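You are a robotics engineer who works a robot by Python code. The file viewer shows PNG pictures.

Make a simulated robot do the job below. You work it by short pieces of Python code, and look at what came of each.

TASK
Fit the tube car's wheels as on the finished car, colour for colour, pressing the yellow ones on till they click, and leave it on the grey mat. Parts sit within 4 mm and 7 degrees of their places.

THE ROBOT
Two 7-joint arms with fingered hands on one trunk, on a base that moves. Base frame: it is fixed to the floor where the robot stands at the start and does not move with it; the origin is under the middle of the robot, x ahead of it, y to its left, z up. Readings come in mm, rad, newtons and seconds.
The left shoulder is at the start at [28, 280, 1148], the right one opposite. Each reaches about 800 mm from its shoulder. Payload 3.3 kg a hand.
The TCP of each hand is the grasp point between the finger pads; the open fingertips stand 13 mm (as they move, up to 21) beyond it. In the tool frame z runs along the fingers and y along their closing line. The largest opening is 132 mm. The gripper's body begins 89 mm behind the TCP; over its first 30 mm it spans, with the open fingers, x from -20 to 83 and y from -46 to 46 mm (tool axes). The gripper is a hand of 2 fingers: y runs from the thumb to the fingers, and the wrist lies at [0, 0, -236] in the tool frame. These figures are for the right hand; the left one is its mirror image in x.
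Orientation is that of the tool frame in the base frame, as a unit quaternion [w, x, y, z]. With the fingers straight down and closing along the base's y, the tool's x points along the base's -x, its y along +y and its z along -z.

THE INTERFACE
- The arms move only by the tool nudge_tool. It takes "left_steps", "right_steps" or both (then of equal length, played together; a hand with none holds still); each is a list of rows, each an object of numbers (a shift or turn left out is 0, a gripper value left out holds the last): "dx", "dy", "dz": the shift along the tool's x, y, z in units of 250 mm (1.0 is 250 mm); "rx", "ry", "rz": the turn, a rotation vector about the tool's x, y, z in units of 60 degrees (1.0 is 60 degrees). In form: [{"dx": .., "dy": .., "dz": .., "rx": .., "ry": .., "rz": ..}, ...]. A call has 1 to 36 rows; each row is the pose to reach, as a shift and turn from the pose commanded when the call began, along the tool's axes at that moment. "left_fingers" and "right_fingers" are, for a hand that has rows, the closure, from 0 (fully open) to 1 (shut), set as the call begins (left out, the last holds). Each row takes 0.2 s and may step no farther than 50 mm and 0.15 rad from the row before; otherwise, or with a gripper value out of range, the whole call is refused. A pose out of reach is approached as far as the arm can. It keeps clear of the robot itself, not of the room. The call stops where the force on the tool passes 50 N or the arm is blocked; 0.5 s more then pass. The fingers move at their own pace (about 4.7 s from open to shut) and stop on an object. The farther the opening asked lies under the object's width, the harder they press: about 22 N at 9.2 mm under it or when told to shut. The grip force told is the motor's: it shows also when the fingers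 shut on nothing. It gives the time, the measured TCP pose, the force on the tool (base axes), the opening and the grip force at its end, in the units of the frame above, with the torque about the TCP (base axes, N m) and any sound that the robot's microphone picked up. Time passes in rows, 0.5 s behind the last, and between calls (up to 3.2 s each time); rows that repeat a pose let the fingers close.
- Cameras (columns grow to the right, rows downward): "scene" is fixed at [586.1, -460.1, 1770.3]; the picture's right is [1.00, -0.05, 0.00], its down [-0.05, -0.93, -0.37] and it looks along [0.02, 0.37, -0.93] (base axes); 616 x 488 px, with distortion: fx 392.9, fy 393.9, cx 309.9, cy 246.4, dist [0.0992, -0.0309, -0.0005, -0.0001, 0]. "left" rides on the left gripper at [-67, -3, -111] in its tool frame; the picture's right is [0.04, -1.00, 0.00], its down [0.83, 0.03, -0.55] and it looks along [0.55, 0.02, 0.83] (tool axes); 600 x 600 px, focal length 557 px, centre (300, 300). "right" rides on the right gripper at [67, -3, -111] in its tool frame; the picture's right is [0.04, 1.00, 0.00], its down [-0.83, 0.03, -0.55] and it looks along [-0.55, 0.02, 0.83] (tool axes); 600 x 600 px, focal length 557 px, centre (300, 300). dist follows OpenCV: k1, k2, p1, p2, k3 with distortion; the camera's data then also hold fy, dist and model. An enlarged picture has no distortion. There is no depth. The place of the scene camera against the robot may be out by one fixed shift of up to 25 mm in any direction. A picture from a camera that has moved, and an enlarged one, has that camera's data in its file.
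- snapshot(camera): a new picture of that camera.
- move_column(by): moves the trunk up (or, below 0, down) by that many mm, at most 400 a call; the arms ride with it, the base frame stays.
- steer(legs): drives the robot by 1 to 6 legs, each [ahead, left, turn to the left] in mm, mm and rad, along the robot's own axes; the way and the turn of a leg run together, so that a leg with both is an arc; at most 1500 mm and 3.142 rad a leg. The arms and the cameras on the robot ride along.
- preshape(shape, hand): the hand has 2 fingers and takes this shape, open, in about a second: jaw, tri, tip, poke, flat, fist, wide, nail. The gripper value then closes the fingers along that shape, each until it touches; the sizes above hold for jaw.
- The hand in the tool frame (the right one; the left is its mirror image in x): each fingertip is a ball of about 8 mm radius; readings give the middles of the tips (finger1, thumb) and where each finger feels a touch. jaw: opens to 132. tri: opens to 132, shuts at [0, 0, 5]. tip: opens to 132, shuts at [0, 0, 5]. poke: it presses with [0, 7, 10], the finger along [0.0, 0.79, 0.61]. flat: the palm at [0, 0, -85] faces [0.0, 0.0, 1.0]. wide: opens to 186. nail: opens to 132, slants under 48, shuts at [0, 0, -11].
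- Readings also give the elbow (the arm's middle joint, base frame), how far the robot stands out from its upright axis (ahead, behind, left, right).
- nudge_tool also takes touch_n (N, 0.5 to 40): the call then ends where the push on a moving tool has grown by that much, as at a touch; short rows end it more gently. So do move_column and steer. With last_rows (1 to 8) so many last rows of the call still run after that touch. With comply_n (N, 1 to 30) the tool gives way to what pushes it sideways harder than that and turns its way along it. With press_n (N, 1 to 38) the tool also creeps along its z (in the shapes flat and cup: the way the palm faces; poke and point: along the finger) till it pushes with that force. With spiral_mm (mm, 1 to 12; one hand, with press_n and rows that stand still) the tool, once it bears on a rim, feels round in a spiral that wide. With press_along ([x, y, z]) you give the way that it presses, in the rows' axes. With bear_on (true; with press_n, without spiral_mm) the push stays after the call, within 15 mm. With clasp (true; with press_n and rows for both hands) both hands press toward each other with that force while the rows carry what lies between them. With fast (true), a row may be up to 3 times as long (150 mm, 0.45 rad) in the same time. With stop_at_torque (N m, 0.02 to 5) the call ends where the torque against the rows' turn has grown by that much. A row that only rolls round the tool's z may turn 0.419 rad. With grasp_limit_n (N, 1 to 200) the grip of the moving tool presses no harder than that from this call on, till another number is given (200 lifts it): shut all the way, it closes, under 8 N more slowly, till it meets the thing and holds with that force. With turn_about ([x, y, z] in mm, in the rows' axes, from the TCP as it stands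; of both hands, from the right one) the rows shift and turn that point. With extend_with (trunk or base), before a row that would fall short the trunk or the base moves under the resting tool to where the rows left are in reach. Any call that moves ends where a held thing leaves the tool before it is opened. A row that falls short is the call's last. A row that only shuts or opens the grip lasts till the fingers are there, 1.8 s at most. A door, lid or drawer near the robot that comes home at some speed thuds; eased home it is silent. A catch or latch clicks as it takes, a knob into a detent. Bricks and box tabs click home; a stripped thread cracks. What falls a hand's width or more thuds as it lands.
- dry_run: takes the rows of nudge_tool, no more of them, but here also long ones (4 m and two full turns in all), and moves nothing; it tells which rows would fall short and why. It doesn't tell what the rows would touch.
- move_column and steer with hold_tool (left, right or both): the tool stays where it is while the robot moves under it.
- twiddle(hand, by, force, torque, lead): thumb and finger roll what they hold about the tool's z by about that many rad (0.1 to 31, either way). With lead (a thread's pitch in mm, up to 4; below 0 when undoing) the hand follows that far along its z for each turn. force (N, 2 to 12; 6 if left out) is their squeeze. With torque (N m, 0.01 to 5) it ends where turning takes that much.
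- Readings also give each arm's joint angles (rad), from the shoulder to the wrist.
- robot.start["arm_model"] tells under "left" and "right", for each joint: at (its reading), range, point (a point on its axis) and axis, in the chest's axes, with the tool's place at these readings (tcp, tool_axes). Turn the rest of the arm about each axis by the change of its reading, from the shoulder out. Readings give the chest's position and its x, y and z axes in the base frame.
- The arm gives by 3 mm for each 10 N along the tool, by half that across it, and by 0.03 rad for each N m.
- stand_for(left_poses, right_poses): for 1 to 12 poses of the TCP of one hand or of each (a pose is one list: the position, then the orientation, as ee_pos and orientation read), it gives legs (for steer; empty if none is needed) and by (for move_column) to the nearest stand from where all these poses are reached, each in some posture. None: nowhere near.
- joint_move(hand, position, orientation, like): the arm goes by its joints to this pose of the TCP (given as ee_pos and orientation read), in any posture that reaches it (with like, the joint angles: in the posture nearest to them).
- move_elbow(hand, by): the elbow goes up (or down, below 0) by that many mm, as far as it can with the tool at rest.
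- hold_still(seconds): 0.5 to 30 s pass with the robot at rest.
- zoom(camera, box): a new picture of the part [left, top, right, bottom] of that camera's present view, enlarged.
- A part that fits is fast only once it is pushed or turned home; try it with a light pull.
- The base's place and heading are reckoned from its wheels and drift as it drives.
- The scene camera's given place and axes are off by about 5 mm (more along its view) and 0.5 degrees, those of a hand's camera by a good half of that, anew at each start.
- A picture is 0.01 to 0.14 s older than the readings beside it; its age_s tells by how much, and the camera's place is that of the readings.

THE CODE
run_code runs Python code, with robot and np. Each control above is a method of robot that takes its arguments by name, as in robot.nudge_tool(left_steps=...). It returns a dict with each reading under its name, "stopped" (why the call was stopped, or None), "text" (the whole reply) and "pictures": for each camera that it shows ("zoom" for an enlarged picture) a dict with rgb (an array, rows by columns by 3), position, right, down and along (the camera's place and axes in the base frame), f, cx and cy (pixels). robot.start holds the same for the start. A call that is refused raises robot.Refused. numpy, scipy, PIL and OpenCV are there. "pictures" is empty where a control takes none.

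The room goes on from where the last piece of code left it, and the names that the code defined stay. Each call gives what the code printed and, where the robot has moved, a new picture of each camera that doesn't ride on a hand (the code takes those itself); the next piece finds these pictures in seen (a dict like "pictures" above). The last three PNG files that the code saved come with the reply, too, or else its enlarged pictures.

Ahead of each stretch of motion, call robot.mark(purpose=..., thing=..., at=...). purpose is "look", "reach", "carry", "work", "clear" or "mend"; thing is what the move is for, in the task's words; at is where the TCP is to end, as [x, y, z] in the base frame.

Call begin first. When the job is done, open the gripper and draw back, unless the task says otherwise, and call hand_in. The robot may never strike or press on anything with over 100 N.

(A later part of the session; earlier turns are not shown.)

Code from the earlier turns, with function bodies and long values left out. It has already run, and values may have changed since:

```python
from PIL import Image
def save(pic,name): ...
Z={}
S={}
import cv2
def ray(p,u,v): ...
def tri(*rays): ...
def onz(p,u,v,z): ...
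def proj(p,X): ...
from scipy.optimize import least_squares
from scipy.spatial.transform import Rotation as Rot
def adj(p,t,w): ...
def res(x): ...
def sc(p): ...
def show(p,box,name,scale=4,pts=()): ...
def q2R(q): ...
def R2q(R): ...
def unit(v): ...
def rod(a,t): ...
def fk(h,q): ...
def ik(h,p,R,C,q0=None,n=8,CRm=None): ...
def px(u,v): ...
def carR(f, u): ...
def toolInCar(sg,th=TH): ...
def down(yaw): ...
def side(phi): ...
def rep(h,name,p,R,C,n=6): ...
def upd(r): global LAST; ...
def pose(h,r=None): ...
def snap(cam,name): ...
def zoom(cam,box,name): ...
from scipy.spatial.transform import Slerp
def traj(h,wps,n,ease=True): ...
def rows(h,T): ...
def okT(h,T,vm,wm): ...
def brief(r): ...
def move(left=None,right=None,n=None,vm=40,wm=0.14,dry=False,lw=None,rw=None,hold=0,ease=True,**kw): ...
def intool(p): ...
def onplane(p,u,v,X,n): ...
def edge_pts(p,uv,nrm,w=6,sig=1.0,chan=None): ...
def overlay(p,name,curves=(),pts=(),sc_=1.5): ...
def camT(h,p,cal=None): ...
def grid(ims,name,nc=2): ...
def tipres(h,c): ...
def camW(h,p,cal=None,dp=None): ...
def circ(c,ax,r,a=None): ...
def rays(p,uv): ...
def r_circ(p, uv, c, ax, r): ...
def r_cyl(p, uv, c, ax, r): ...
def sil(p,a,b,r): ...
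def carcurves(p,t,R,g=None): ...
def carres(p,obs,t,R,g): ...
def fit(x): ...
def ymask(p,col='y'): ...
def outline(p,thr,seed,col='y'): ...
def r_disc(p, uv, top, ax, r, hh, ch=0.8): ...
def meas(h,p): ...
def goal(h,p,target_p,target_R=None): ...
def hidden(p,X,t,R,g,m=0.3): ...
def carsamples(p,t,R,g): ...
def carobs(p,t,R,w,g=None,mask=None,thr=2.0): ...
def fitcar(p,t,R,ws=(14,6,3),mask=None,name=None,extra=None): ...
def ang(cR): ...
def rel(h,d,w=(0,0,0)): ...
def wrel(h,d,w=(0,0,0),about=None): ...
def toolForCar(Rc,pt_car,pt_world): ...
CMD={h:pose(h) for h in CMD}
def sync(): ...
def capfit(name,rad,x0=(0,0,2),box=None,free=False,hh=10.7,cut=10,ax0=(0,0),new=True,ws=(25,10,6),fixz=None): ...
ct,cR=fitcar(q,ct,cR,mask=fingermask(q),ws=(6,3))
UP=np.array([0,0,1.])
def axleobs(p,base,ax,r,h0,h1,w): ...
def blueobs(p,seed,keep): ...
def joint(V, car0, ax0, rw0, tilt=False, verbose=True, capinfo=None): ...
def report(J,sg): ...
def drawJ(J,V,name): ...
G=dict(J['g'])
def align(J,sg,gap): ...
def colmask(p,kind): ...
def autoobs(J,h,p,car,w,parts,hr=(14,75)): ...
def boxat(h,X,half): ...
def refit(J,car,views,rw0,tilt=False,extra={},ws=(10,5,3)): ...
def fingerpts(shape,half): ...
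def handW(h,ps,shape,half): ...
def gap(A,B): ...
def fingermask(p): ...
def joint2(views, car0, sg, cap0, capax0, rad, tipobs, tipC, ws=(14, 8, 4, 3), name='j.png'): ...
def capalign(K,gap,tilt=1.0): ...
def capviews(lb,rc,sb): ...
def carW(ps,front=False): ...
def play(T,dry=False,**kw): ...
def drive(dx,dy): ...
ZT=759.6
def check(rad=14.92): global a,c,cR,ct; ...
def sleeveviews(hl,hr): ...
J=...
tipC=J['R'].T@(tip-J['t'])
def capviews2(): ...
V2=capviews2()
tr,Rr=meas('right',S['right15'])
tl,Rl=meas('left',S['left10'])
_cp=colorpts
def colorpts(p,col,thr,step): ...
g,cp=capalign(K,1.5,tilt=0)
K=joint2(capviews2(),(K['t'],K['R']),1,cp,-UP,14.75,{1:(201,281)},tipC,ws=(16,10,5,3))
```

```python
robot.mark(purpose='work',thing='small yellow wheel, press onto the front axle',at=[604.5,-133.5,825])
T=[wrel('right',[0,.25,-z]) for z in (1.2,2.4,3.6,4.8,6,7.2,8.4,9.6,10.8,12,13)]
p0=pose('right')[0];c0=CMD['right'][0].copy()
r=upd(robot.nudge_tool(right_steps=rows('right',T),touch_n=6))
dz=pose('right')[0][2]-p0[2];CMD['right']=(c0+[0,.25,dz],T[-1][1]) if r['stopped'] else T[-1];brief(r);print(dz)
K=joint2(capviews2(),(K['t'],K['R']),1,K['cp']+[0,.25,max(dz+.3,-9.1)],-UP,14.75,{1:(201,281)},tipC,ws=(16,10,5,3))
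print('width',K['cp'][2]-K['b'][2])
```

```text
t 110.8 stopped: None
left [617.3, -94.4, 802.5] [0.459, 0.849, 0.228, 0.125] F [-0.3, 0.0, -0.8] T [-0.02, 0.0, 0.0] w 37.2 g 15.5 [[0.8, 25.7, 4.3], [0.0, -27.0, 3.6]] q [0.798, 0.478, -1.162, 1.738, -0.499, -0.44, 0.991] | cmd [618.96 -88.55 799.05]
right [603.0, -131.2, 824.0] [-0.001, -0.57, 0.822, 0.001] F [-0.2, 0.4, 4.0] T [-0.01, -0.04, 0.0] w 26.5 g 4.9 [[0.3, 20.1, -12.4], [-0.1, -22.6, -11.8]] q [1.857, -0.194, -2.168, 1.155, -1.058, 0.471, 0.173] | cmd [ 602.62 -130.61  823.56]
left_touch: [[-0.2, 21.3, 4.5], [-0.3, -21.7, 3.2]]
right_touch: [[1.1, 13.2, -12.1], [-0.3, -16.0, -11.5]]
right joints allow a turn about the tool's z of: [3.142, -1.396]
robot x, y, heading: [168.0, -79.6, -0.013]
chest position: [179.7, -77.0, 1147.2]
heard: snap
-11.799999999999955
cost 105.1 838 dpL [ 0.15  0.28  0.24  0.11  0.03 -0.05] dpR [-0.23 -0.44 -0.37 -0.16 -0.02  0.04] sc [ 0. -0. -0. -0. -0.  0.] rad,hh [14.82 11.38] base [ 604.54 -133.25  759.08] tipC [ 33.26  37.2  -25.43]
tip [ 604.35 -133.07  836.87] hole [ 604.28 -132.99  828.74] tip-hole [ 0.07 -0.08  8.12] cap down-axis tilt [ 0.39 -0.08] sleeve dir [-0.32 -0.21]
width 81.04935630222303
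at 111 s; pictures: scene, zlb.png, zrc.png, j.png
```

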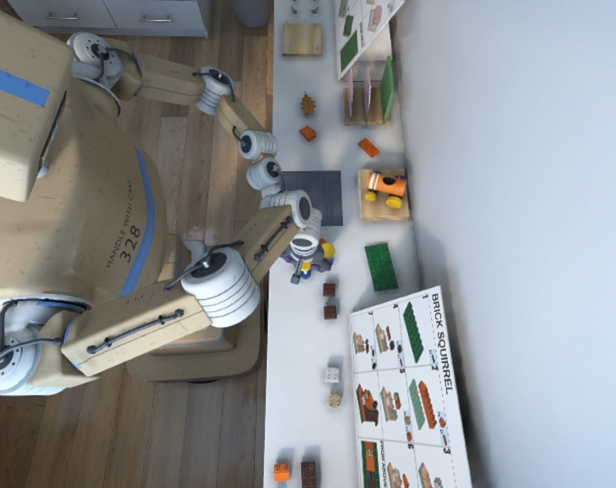

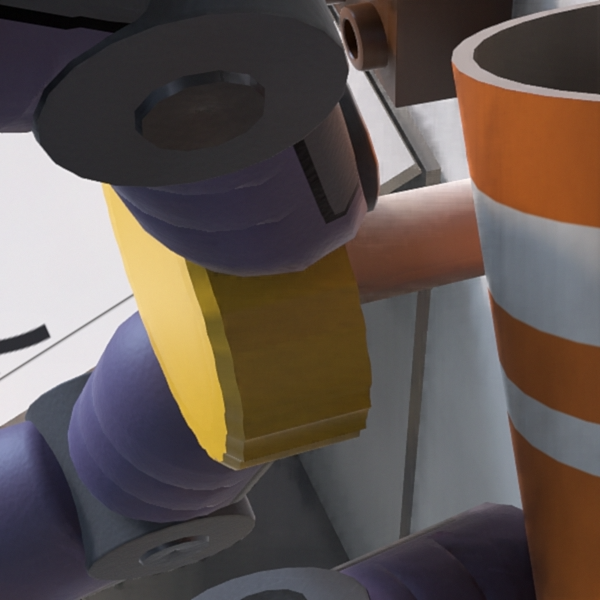

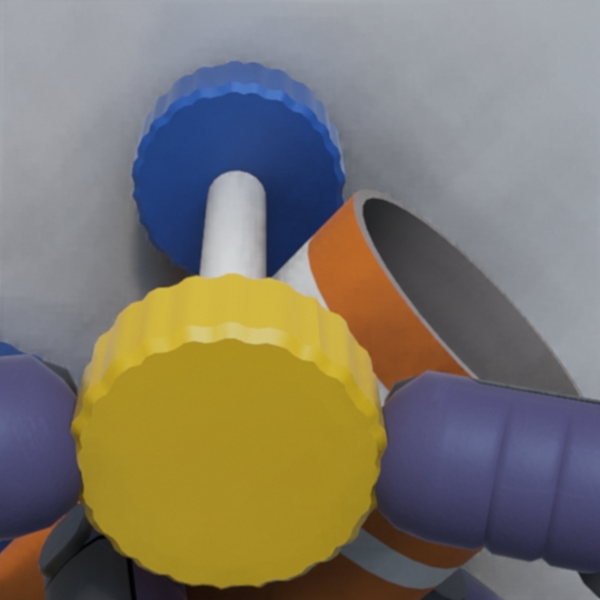

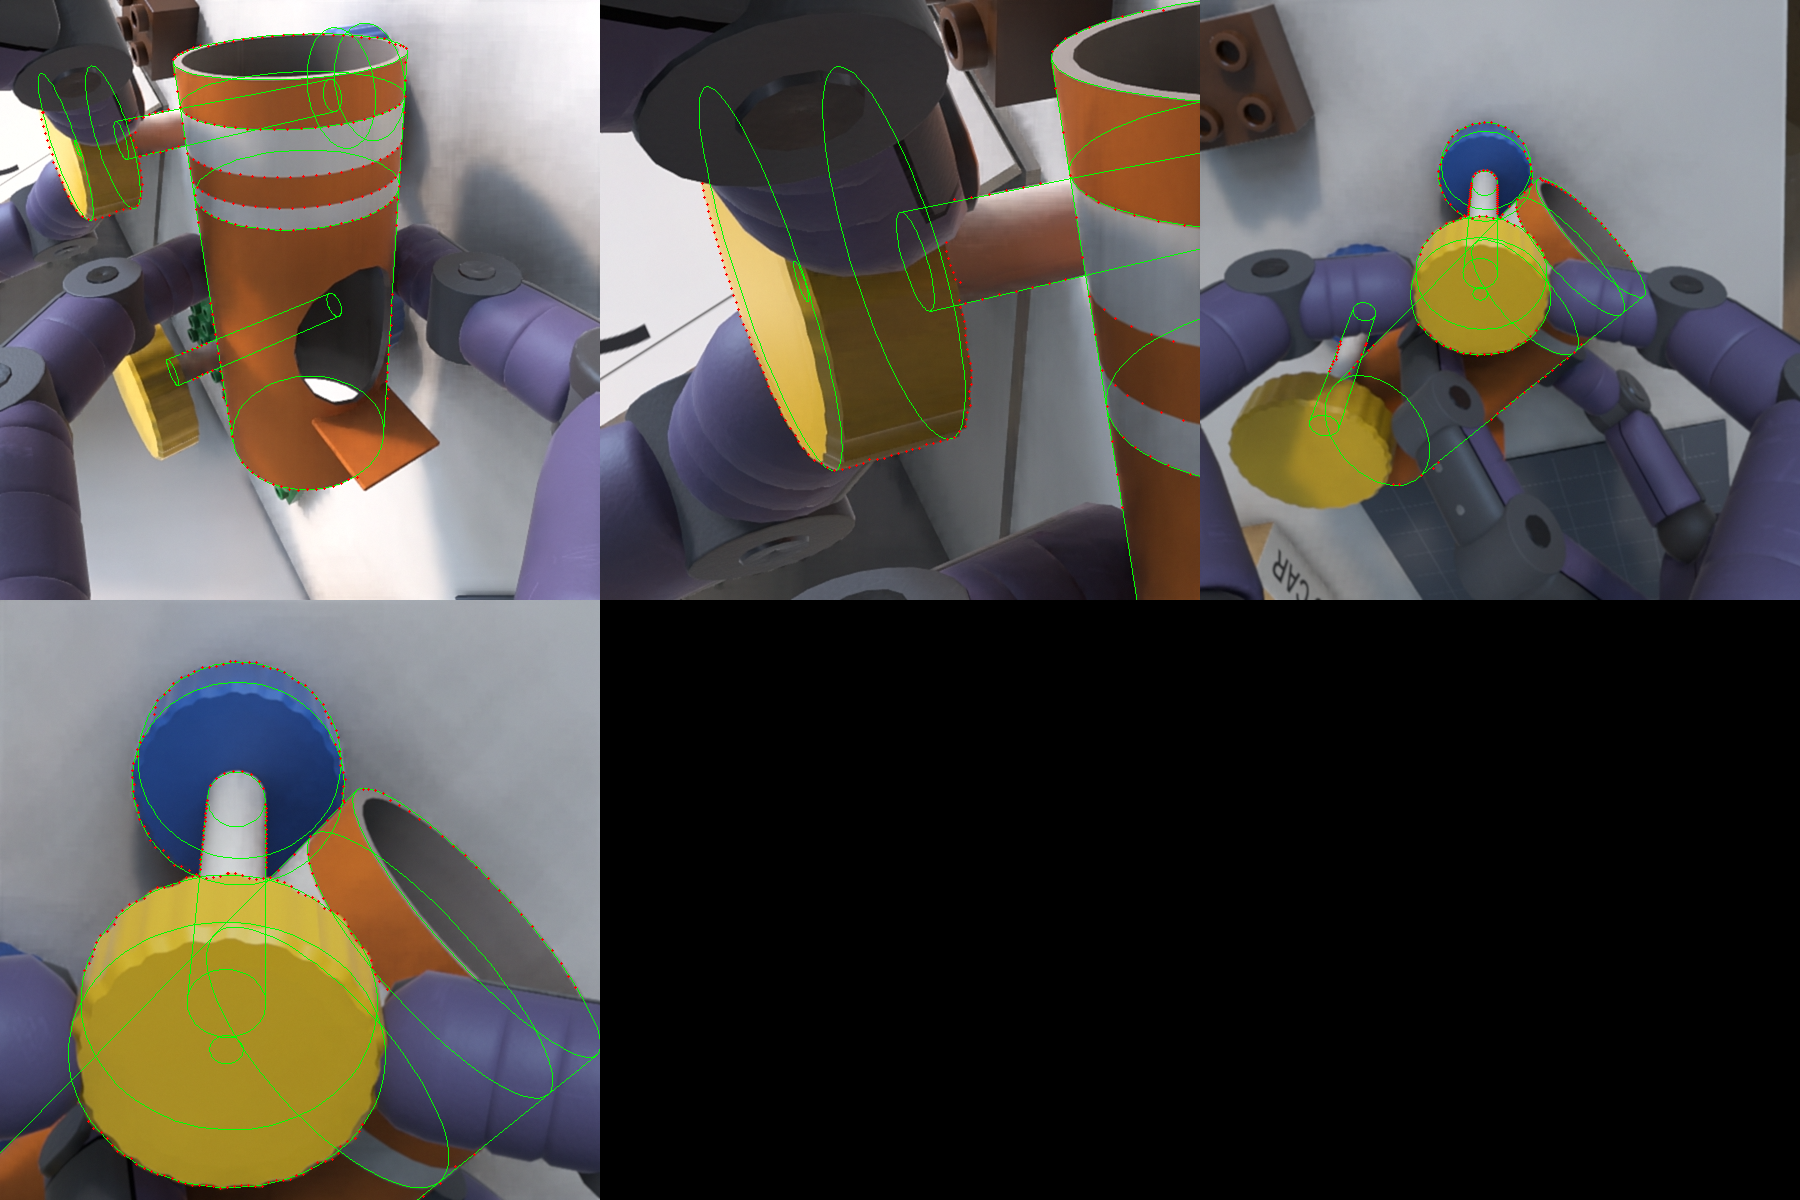

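```python
r=move(right=[wrel('right',[0,0,6.5])],n=3,hold=2)
K2=joint2(capviews2(),(K['t'],K['R']),1,K['cp']+[0,0,1.8],-UP,14.75,{},tipC,ws=(20,12,6,3))
print('width',K2['cp'][2]-K2['b'][2],'cap rose',K2['cp'][2]-K['cp'][2],'blue rose',K2['b'][2]-K['b'][2])
q=J['cam']('right',S['right14']);print('mat corner',onz(q,431,489,ZT+1.5))
```

```text
t 111.9 stopped: None
left [617.4, -94.5, 802.7] [0.459, 0.849, 0.228, 0.125] F [-0.4, -0.8, 0.3] T [0.0, 0.01, 0.0] w 37.6 g 15.3 [[0.8, 25.7, 4.3], [0.0, -27.0, 3.6]] q [0.798, 0.478, -1.162, 1.74, -0.499, -0.44, 0.991] | cmd [618.96 -88.55 799.05]
right [605.1, -132.2, 828.4] [-0.002, -0.57, 0.822, 0.0] F [0.5, 1.2, -0.5] T [-0.02, -0.01, -0.02] w 25.9 g 5.4 [[0.1, 18.7, -12.0], [-0.3, -22.7, -11.1]] q [1.868, -0.192, -2.162, 1.157, -1.065, 0.478, 0.171] | cmd [ 602.62 -130.61  830.06]
left_mean force: [-0.41, -0.69, 0.14]
left_touch: [[0.9, 21.5, 4.6], [0.3, -21.9, 3.3]]
right_mean force: [-0.04, 0.07, -0.24]
right_touch: [[0.8, 13.5, -12.9], [0.4, -17.3, -11.3]]
right joints allow a turn about the tool's z of: [3.142, -1.396]
robot x, y, heading: [168.0, -79.6, -0.013]
chest position: [180.1, -77.0, 1147.2]
cost 104.6 822 dpL [ 0.29 -0.12  0.29  0.1   0.1  -0.06] dpR [-0.44  0.18 -0.44 -0.14 -0.14  0.08] sc [-0.  0.  0. -0.  0. -0.] rad,hh [14.87 11.13] base [ 603.92 -132.4   760.88] tipC [ 33.29  37.4  -25.47]
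tip [ 604.7 -133.4  837.9] hole [ 605.03 -133.58  831.32] tip-hole [-0.33  0.18  6.58] cap down-axis tilt [-0.43  1.07] sleeve dir [ 0.64 -0.13]
width 81.57756712765831 cap rose 2.3283894730951715 blue rose 1.8001786476598909
mat corner [540.88   9.61 761.1 ]
at 112 s; pictures: scene, zlb.png, zrc.png, j.png
```

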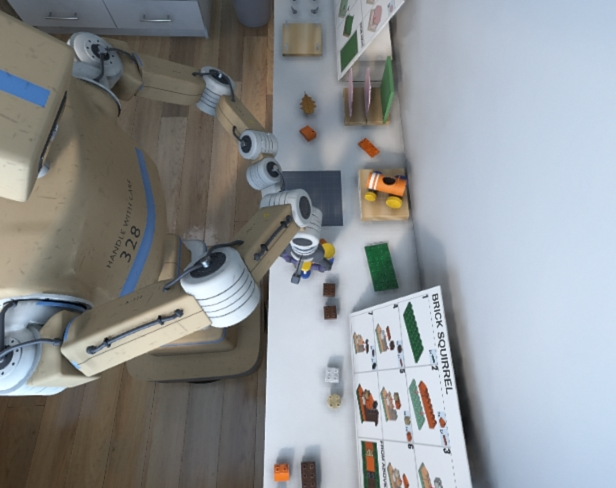

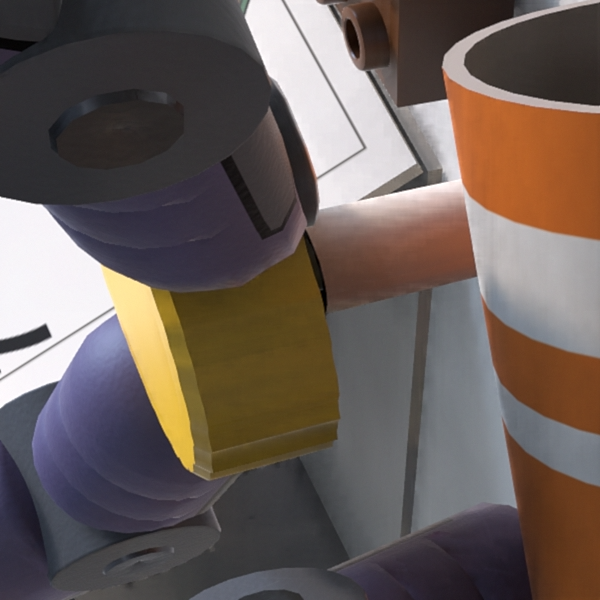

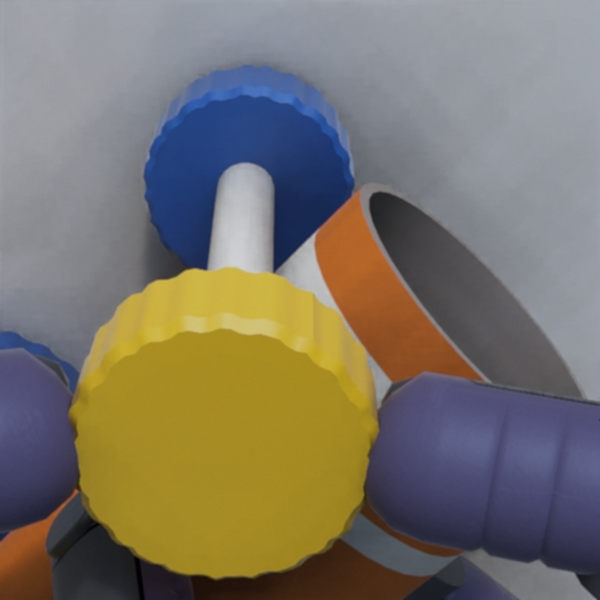

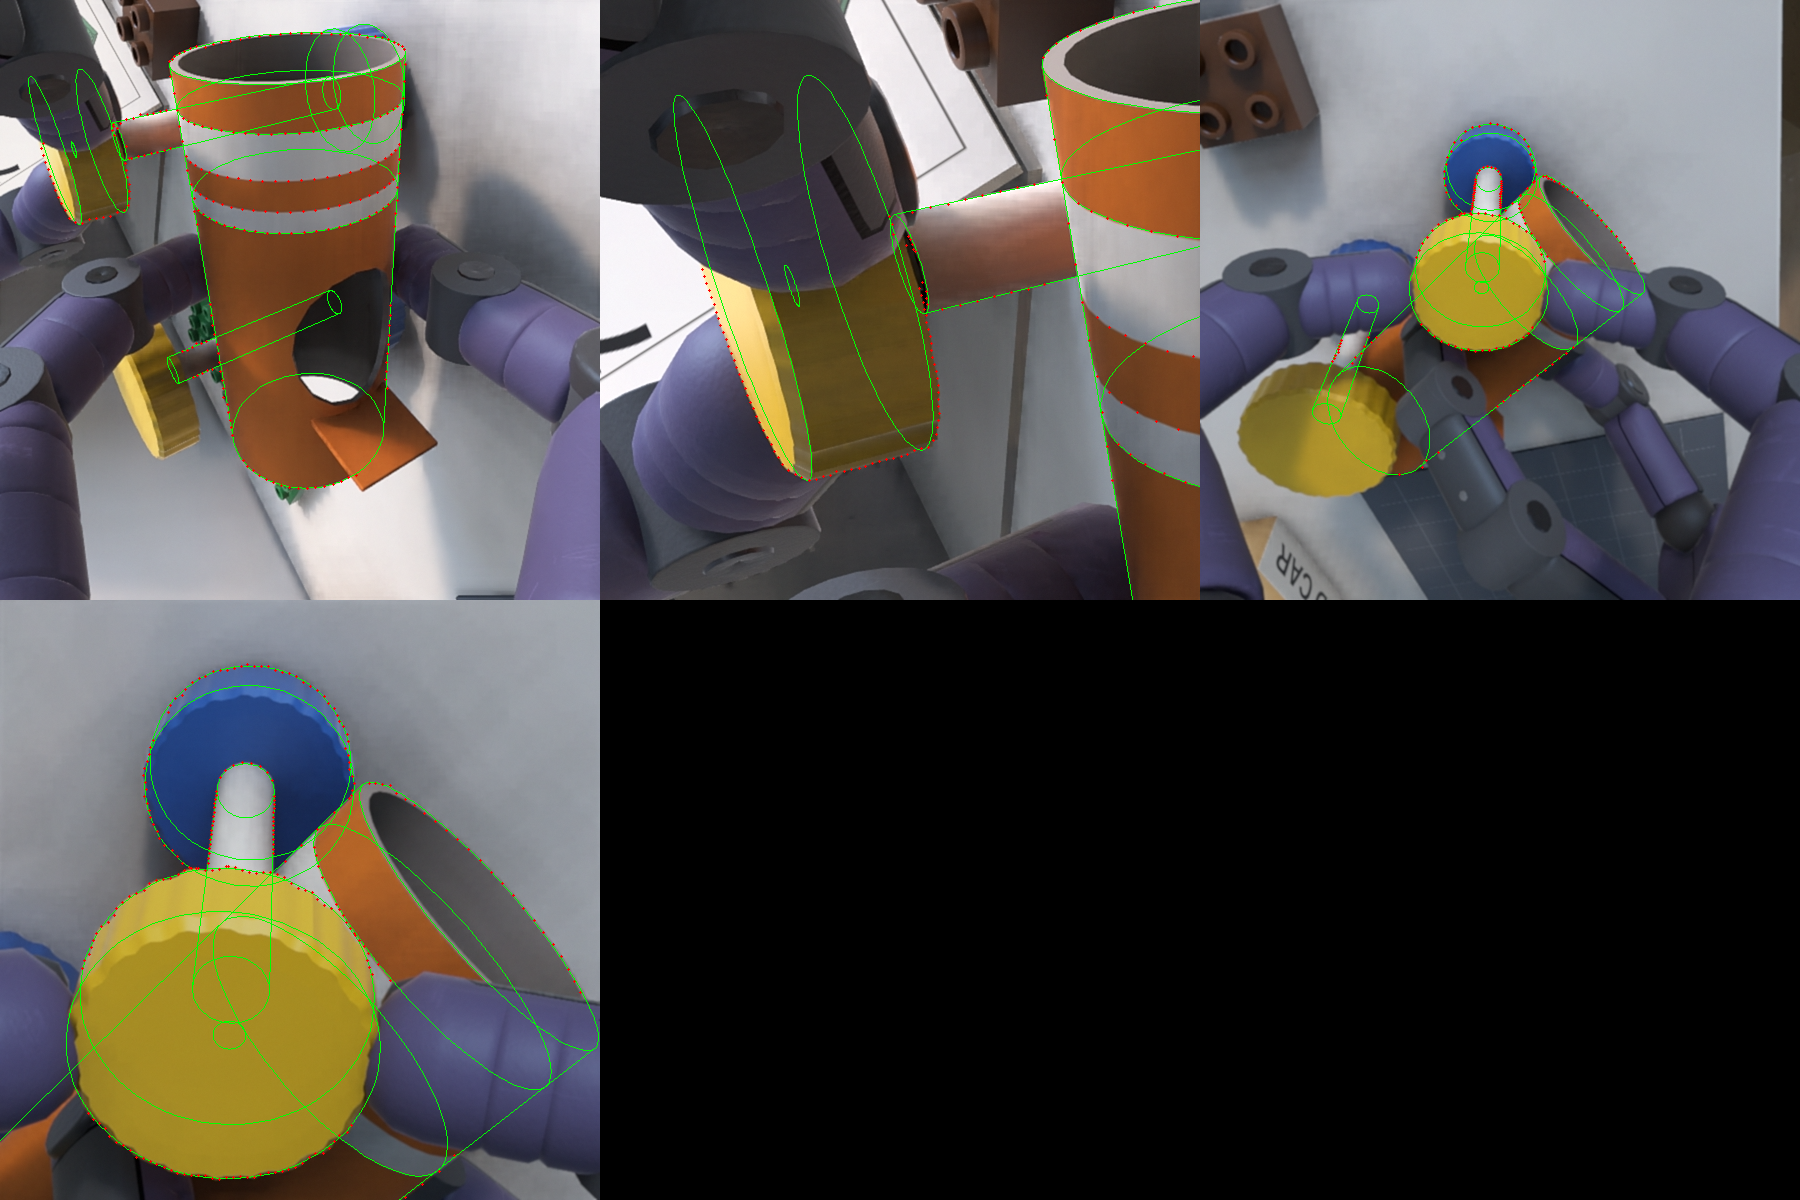

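```python
ct,cR=np.array([2.58,-0.29,2.67]),cR
MAT=np.array([634.5,96,ZT+1.5]);hd=np.radians(105);pit=np.radians(5.2)
RF=carR([np.cos(hd)*np.cos(pit),np.sin(hd)*np.cos(pit),-np.sin(pit)],UP)
corrL=CMD['left'][0]-K['cam']('left',S['left10'])['toolW'][0];print(corrL)
Lf=toolForCar(RF,[0,0,0],MAT+[0,0,42.8+9]+corrL)
sl=Slerp([0,1],Rot.from_matrix([CMD['left'][1],Lf[1]]))
Lw=[(CMD['left'][0]+[-2,10,32],sl(.02).as_matrix()),(np.array([622,20,865.]),sl(.45).as_matrix()),(Lf[0]+[0,-4,18],sl(.95).as_matrix()),Lf]
TL=[CMD['left']]*7+traj('left',Lw,23)
TR=[CMD['right']]*3+traj('right',[wrel('right',[0,-2,35]),(np.array([550,-300,930.]),down(70))],11);TR+=[TR[-1]]*(len(TL)-len(TR))
print(okT('left',TL,45,.148),okT('right',TR,45,.148))
print([round(gap(np.r_[handW('left',l,'jaw',26.5),carW(l,True)],handW('right',r_,'nail',28))) for l,r_ in zip(TL,TR)])
print([round(carW(l,True)[:,2].min()-ZT) for l in TL])
d=play(dict(left=TL,right=TR),dry=True)
```

```text
[ 1.24  5.47 -2.77]
True True
[1, 1, 1, 8, 24, 37, 50, 51, 61, 87, 119, 154, 187, 215, 228, 242, 257, 265, 272, 280, 290, 298, 307, 311, 310, 309, 308, 308, 309, 310]
[-3, -3, -3, -3, -3, -3, -3, 12, 27, 29, 32, 34, 35, 36, 37, 37, 37, 36, 35, 34, 33, 32, 30, 28, 26, 25, 23, 20, 13, 7]
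every row is in reach
left fingertips at the last pose, as now bent (base frame): [[616.0, 91.0, 796.0], [658.0, 104.0, 826.0]]
right fingertips at the last pose, as now bent (base frame): [[532.0, -295.0, 942.0], [571.0, -310.0, 941.0]]
at 112 s; pictures: scene
```

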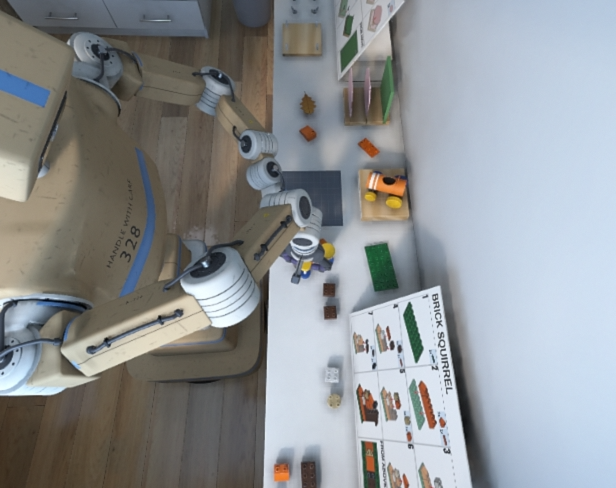

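```python
robot.mark(purpose='carry',thing='tube car onto the grey mat',at=[float(v) for v in Lf[0]-corrL-[0,0,9]])
r=play(dict(left=TL,right=TR),right_fingers=1-42/132)
check(0);zoom('scene',[270,155,355,235],'m1');zoom('right',boxat('right',MAT+[0,0,30],80),'m2');snap('left','left11')
```

```text
t 119.0 stopped: None
left [633.9, 97.4, 815.5] [-0.2, 0.765, -0.574, 0.213] F [-0.1, 0.0, 0.5] T [0.0, 0.01, 0.01] w 37.1 g 15.0 [[0.8, 25.7, 4.3], [0.0, -27.0, 3.6]] q [1.749, 0.274, -2.061, 1.934, -1.22, -0.62, 0.386] | cmd [633.36 103.7  811.93]
right [548.7, -303.4, 929.1] [-0.002, -0.57, 0.822, 0.001] F [-0.2, -0.3, 0.6] T [-0.02, 0.01, -0.03] w 41.7 g 0.1 [[0.5, 28.5, -11.2], [0.3, -28.9, -10.4]] q [2.203, 0.443, -2.08, 1.878, -1.189, 0.435, 0.154] | cmd [ 550. -300.  930.]
left_touch: [[0.4, 21.6, 4.0], [0.2, -20.7, 2.7]]
left joints allow a turn about the tool's z of: [3.491, -2.618]
right joints allow a turn about the tool's z of: [2.793, -3.316]
robot x, y, heading: [168.0, -79.6, -0.013]
chest position: [179.8, -78.6, 1147.3]
fit: n 201 median res 0.18
car in tool [2.51 0.17 2.68] [-0.05 -0.96  0.07]
at 119 s; pictures: scene, zm1.png, zm2.png, left11.png
```

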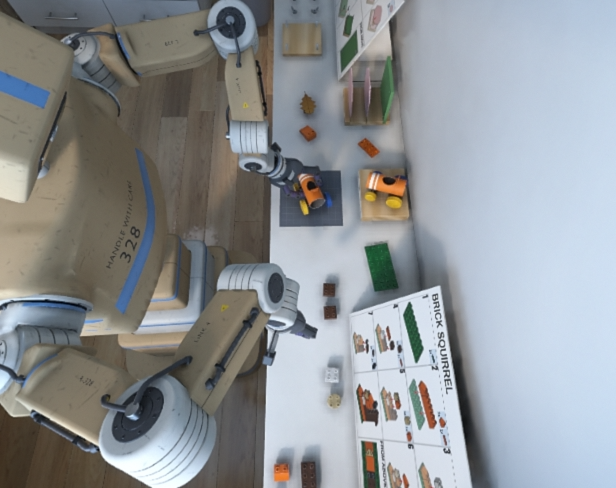

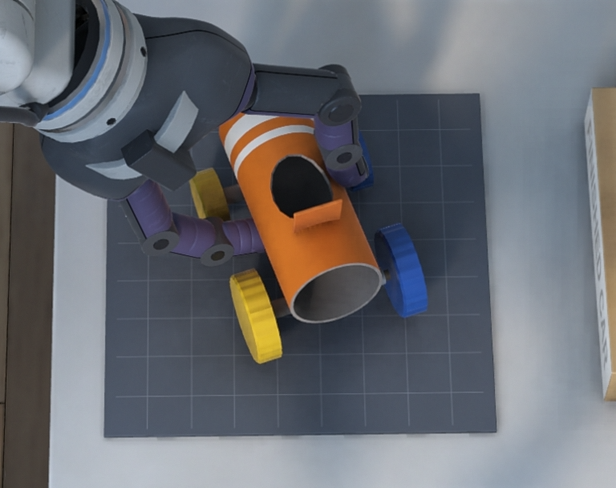

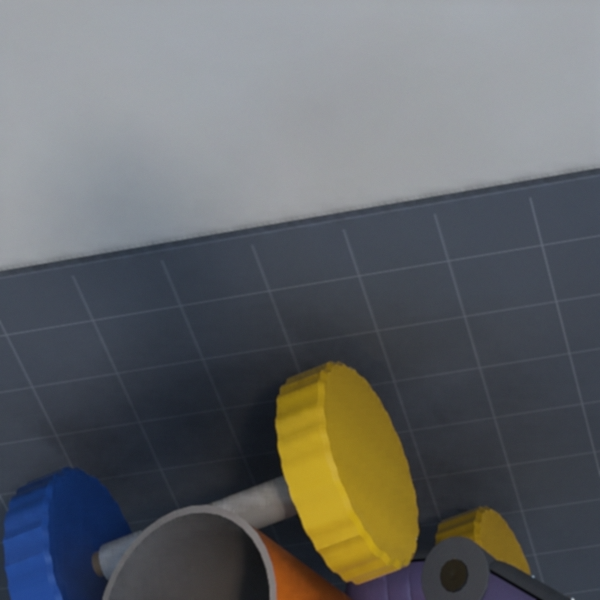

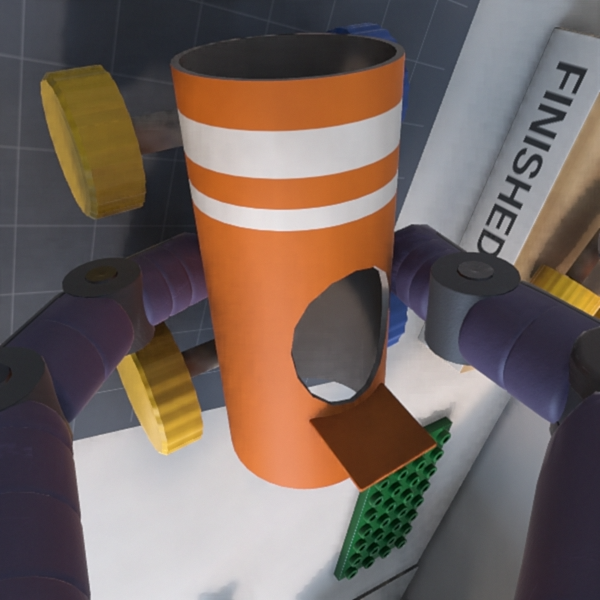

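```python
T=[wrel('left',[0,0,-z]) for z in (3.5,6.5,7.7,8.7,9.5,10.3,11.1,11.9,12.7)]
p0=pose('left')[0];c0=CMD['left'][0].copy()
r=upd(robot.nudge_tool(left_steps=rows('left',T),touch_n=1.5))
dz=pose('left')[0][2]-p0[2];CMD['left']=(c0+[0,0,dz],T[-1][1]) if r['stopped'] else T[-1];brief(r);print(dz)
check(0);zoom('right',boxat('right',MAT+[0,0,30],80),'m2')
```

```text
t 121.1 stopped: stopped in row 6 (left hand): the force on the tool changed by as much as was asked; the commanded pose now lies on the row's line, as far along as the tool got
left [634.4, 96.5, 806.0] [-0.2, 0.765, -0.573, 0.214] F [-0.6, 0.5, -0.2] T [0.03, 0.0, 0.02] w 36.7 g 14.9 [[0.8, 25.7, 4.3], [0.0, -27.0, 3.6]] q [1.726, 0.272, -2.068, 1.918, -1.206, -0.637, 0.374] | cmd [633.36 103.7  802.43]
right [548.7, -303.4, 929.1] [-0.002, -0.57, 0.822, 0.001] F [0.3, 0.3, 0.3] T [-0.01, 0.0, 0.0] w 41.7 g 0.1 [[0.5, 28.5, -11.2], [0.3, -28.9, -10.4]] q [2.203, 0.443, -2.08, 1.878, -1.189, 0.435, 0.154] | cmd [ 550. -300.  930.]
left_touch: [[-0.1, 20.5, 4.4], [-0.2, -21.6, 3.4]]
left joints allow a turn about the tool's z of: [3.491, -2.793]
robot x, y, heading: [168.0, -79.6, -0.013]
chest position: [179.7, -78.6, 1147.3]
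stopped in row 6 (left hand): the force on the tool changed by as much as was asked; the commanded pose now lies on the row's line, as far along as the tool got
-9.5
fit: n 197 median res 0.17
car in tool [ 2.51 -0.14  2.72] [ 0.51 -0.59 -0.19]
at 121 s; pictures: scene, left7.png, zm2.png
```

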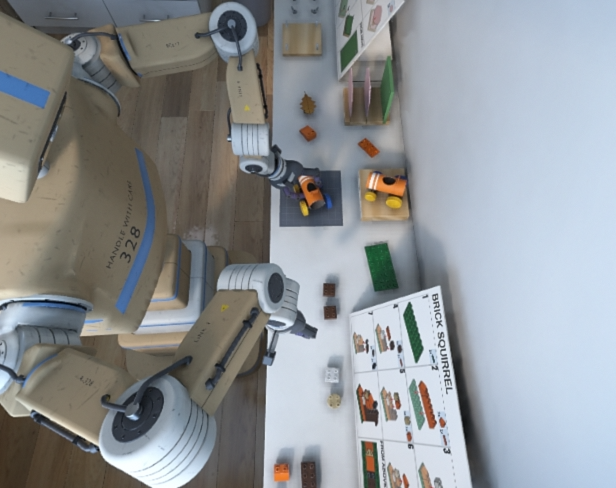

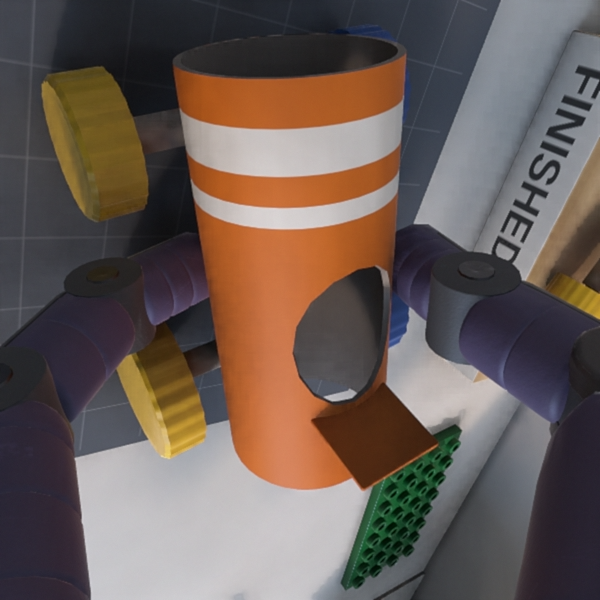

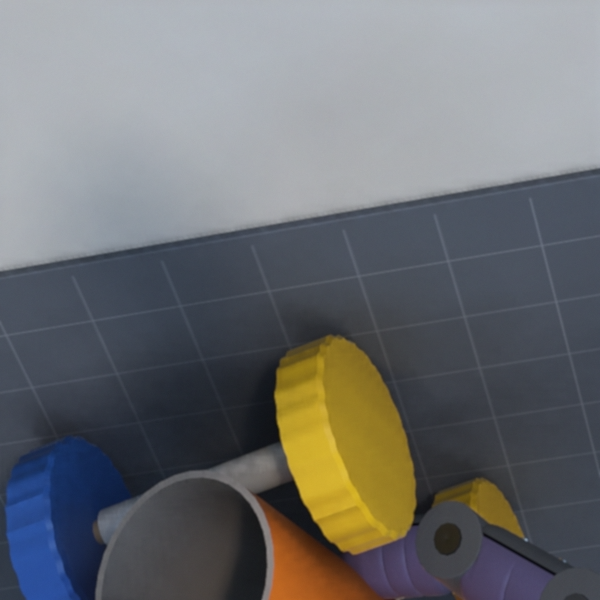

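```python
g1=rel('left',[0,0,-50]);g2=rel('left',[0,0,-150])
T=[CMD['left']]*4+traj('left',[g1,g2],9)
robot.mark(purpose='clear',thing='tube car',at=[float(v) for v in g2[0]])
r=play(dict(left=T),left_fingers=1-60/132)
zoom('scene',[272,150,412,235],'m1');snap('left','left12');zoom('scene',[285,172,340,222],'m3')
```

```text
t 125.6 stopped: None
left [550.0, 88.3, 931.0] [-0.2, 0.765, -0.573, 0.214] F [0.0, -0.2, 0.0] T [-0.02, 0.0, 0.02] w 60.5 g 0.1 [[0.1, 39.0, 5.3], [0.6, -39.5, 4.1]] q [2.286, 0.112, -2.058, 2.423, -1.237, -0.253, 0.955] | cmd [550.21  94.28 926.92]
right [548.7, -303.6, 929.1] [-0.002, -0.57, 0.822, 0.001] F [-0.6, -0.2, 0.1] T [-0.04, -0.02, 0.0] w 41.7 g 0.0 [[0.5, 28.5, -11.2], [0.3, -28.9, -10.4]] q [2.203, 0.443, -2.08, 1.876, -1.189, 0.436, 0.152] | cmd [ 550. -300.  930.]
left joints allow a turn about the tool's z of: [3.84, -2.094]
robot x, y, heading: [168.0, -79.6, -0.013]
chest position: [180.4, -78.6, 1147.6]
at 126 s; pictures: scene, zm1.png, left12.png, zm3.png
```

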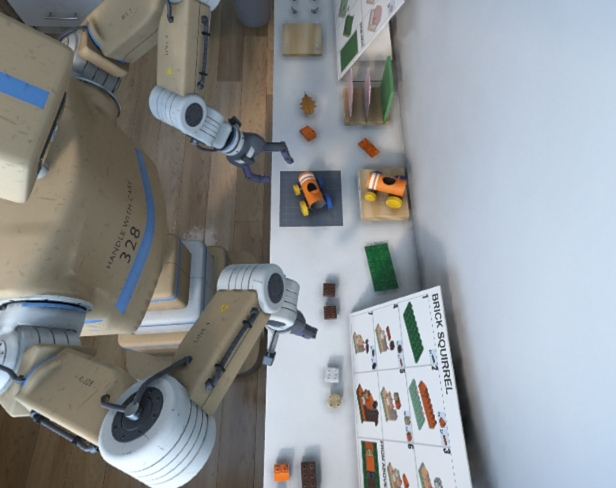

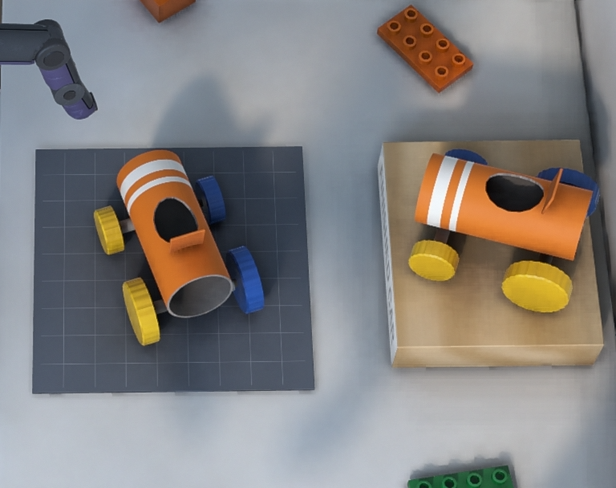

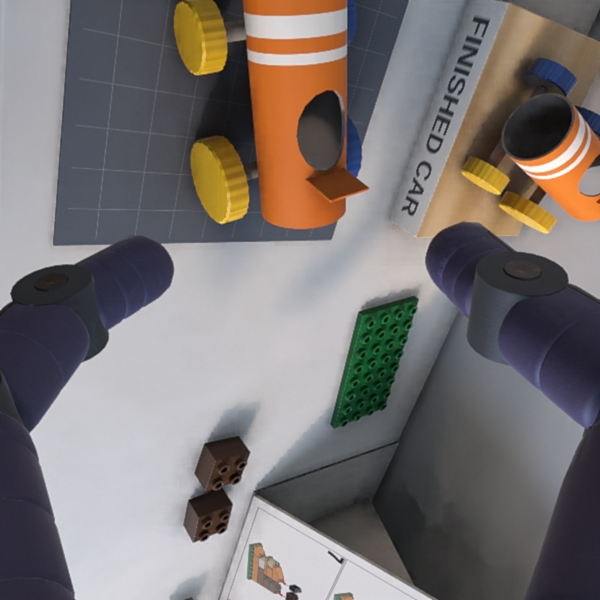

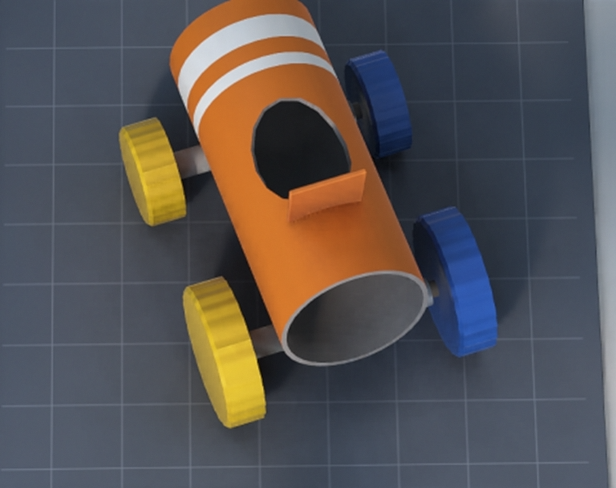

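```python
zoom('scene',[284,166,342,222],'m3');zoom('scene',[360,165,412,213],'fin2');ims=[]
for nm,k,hd_,pix,zc in [('ours','m3',105,None,ZT+44),('finished','fin2',163,None,ZT+30+43)]:
    q=sc(Z[k]);im=q['rgb'].astype(float);m=(im[...,0]>1.4*im[...,1])&(im[...,0]>2*im[...,2])&(im[...,0]>90)
    m=cv2.morphologyEx(m.astype(np.uint8),cv2.MORPH_OPEN,np.ones((5,5)));(u,v),_,_=cv2.minAreaRect(np.argwhere(m)[:,::-1].astype(np.float32))
    h_=np.radians(hd_);R=carR([np.cos(h_),np.sin(h_),-np.tan(pit)],UP);t=onz(q,u,v,zc-2)
    x=np.zeros(4);P=lambda x:(t+x[:3],Rot.from_rotvec([0,0,x[3]/50]).as_matrix()@R)
    for w in (14,8,4,2.5):
        o={a_:b_ for a_,b_ in carobs(q,*P(x),w).items() if a_[0] not in 'FR'}
        x=least_squares(lambda x:np.r_[carres(q,o,*P(x),G),x[2]],x,loss='cauchy',f_scale=w/4).x
    t,R=P(x);C=carcurves(q,t,R)
    for col,s in (('y',1),('b',-1)):
        e=colorpts(q,col,0,3) if k=='m3' else _cp(q,col,.75 if col=='y' else .5,3)
        for sg,rad in ((1,14.8),(-1,20.6)):
            y=np.array([sg*G['wb'],s*40.5]);W=lambda y:t+R@[y[0],y[1],-G['su']+.5]
            for w in (10,6,3):
                ee=e[np.abs(r_disc(q,e,W(y),-s*R[:,1],rad,11))<w];y=least_squares(lambda y:r_disc(q,ee,W(y),-s*R[:,1],rad,11),y,loss='cauchy',f_scale=w/3).x
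            print(nm,col,'front' if sg>0 else 'rear','along, outer face',y);C+=[proj(q,circ(W(y)-s*z*R[:,1],R[:,1],rad)) for z in(.8,10.2)]
    ims.append(overlay(q,None,C,sc_=1.2))
s1=robot.snapshot(camera='scene')['pictures']['scene']['rgb']
ims+=[Image.fromarray(a_).resize((739,585)) for a_ in (S['scene0']['rgb'],s1)]
grid(ims,'final.png')
```

```text
ours y front along, outer face [24.95 39.5 ]
ours y rear along, outer face [-41.41  39.43]
ours b front along, outer face [ 25.22 -41.58]
ours b rear along, outer face [-41.22 -41.65]
finished y front along, outer face [32.96 40.  ]
finished y rear along, outer face [-32.66  40.03]
finished b front along, outer face [ 33.23 -41.16]
finished b rear along, outer face [-32.74 -41.16]
at 126 s; pictures: zm3.png, zfin2.png, final.png
```

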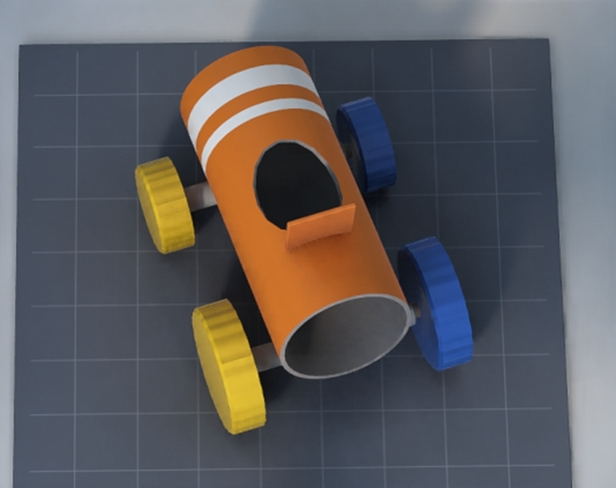

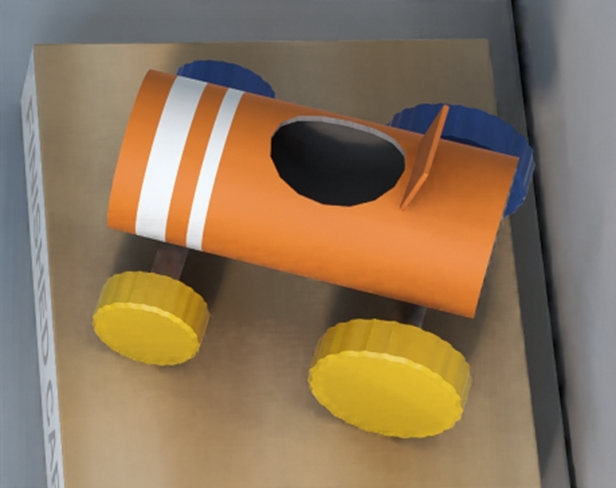

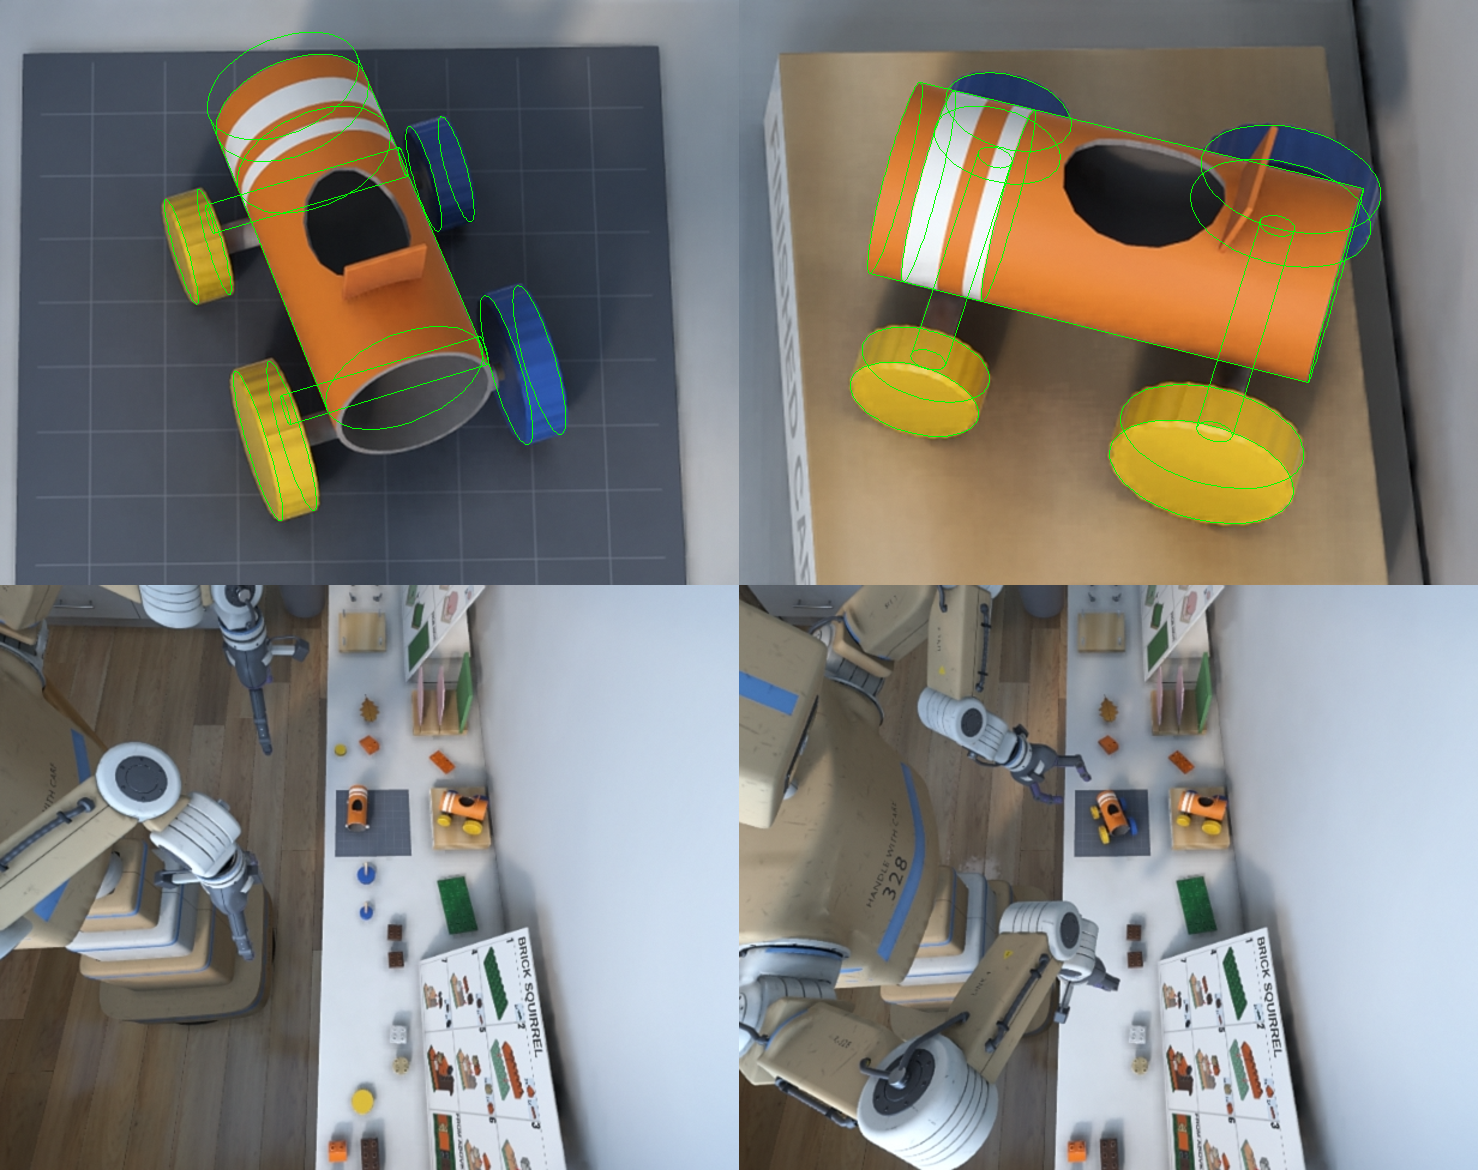

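Request:
hand_in()

```text
Handed in.
```

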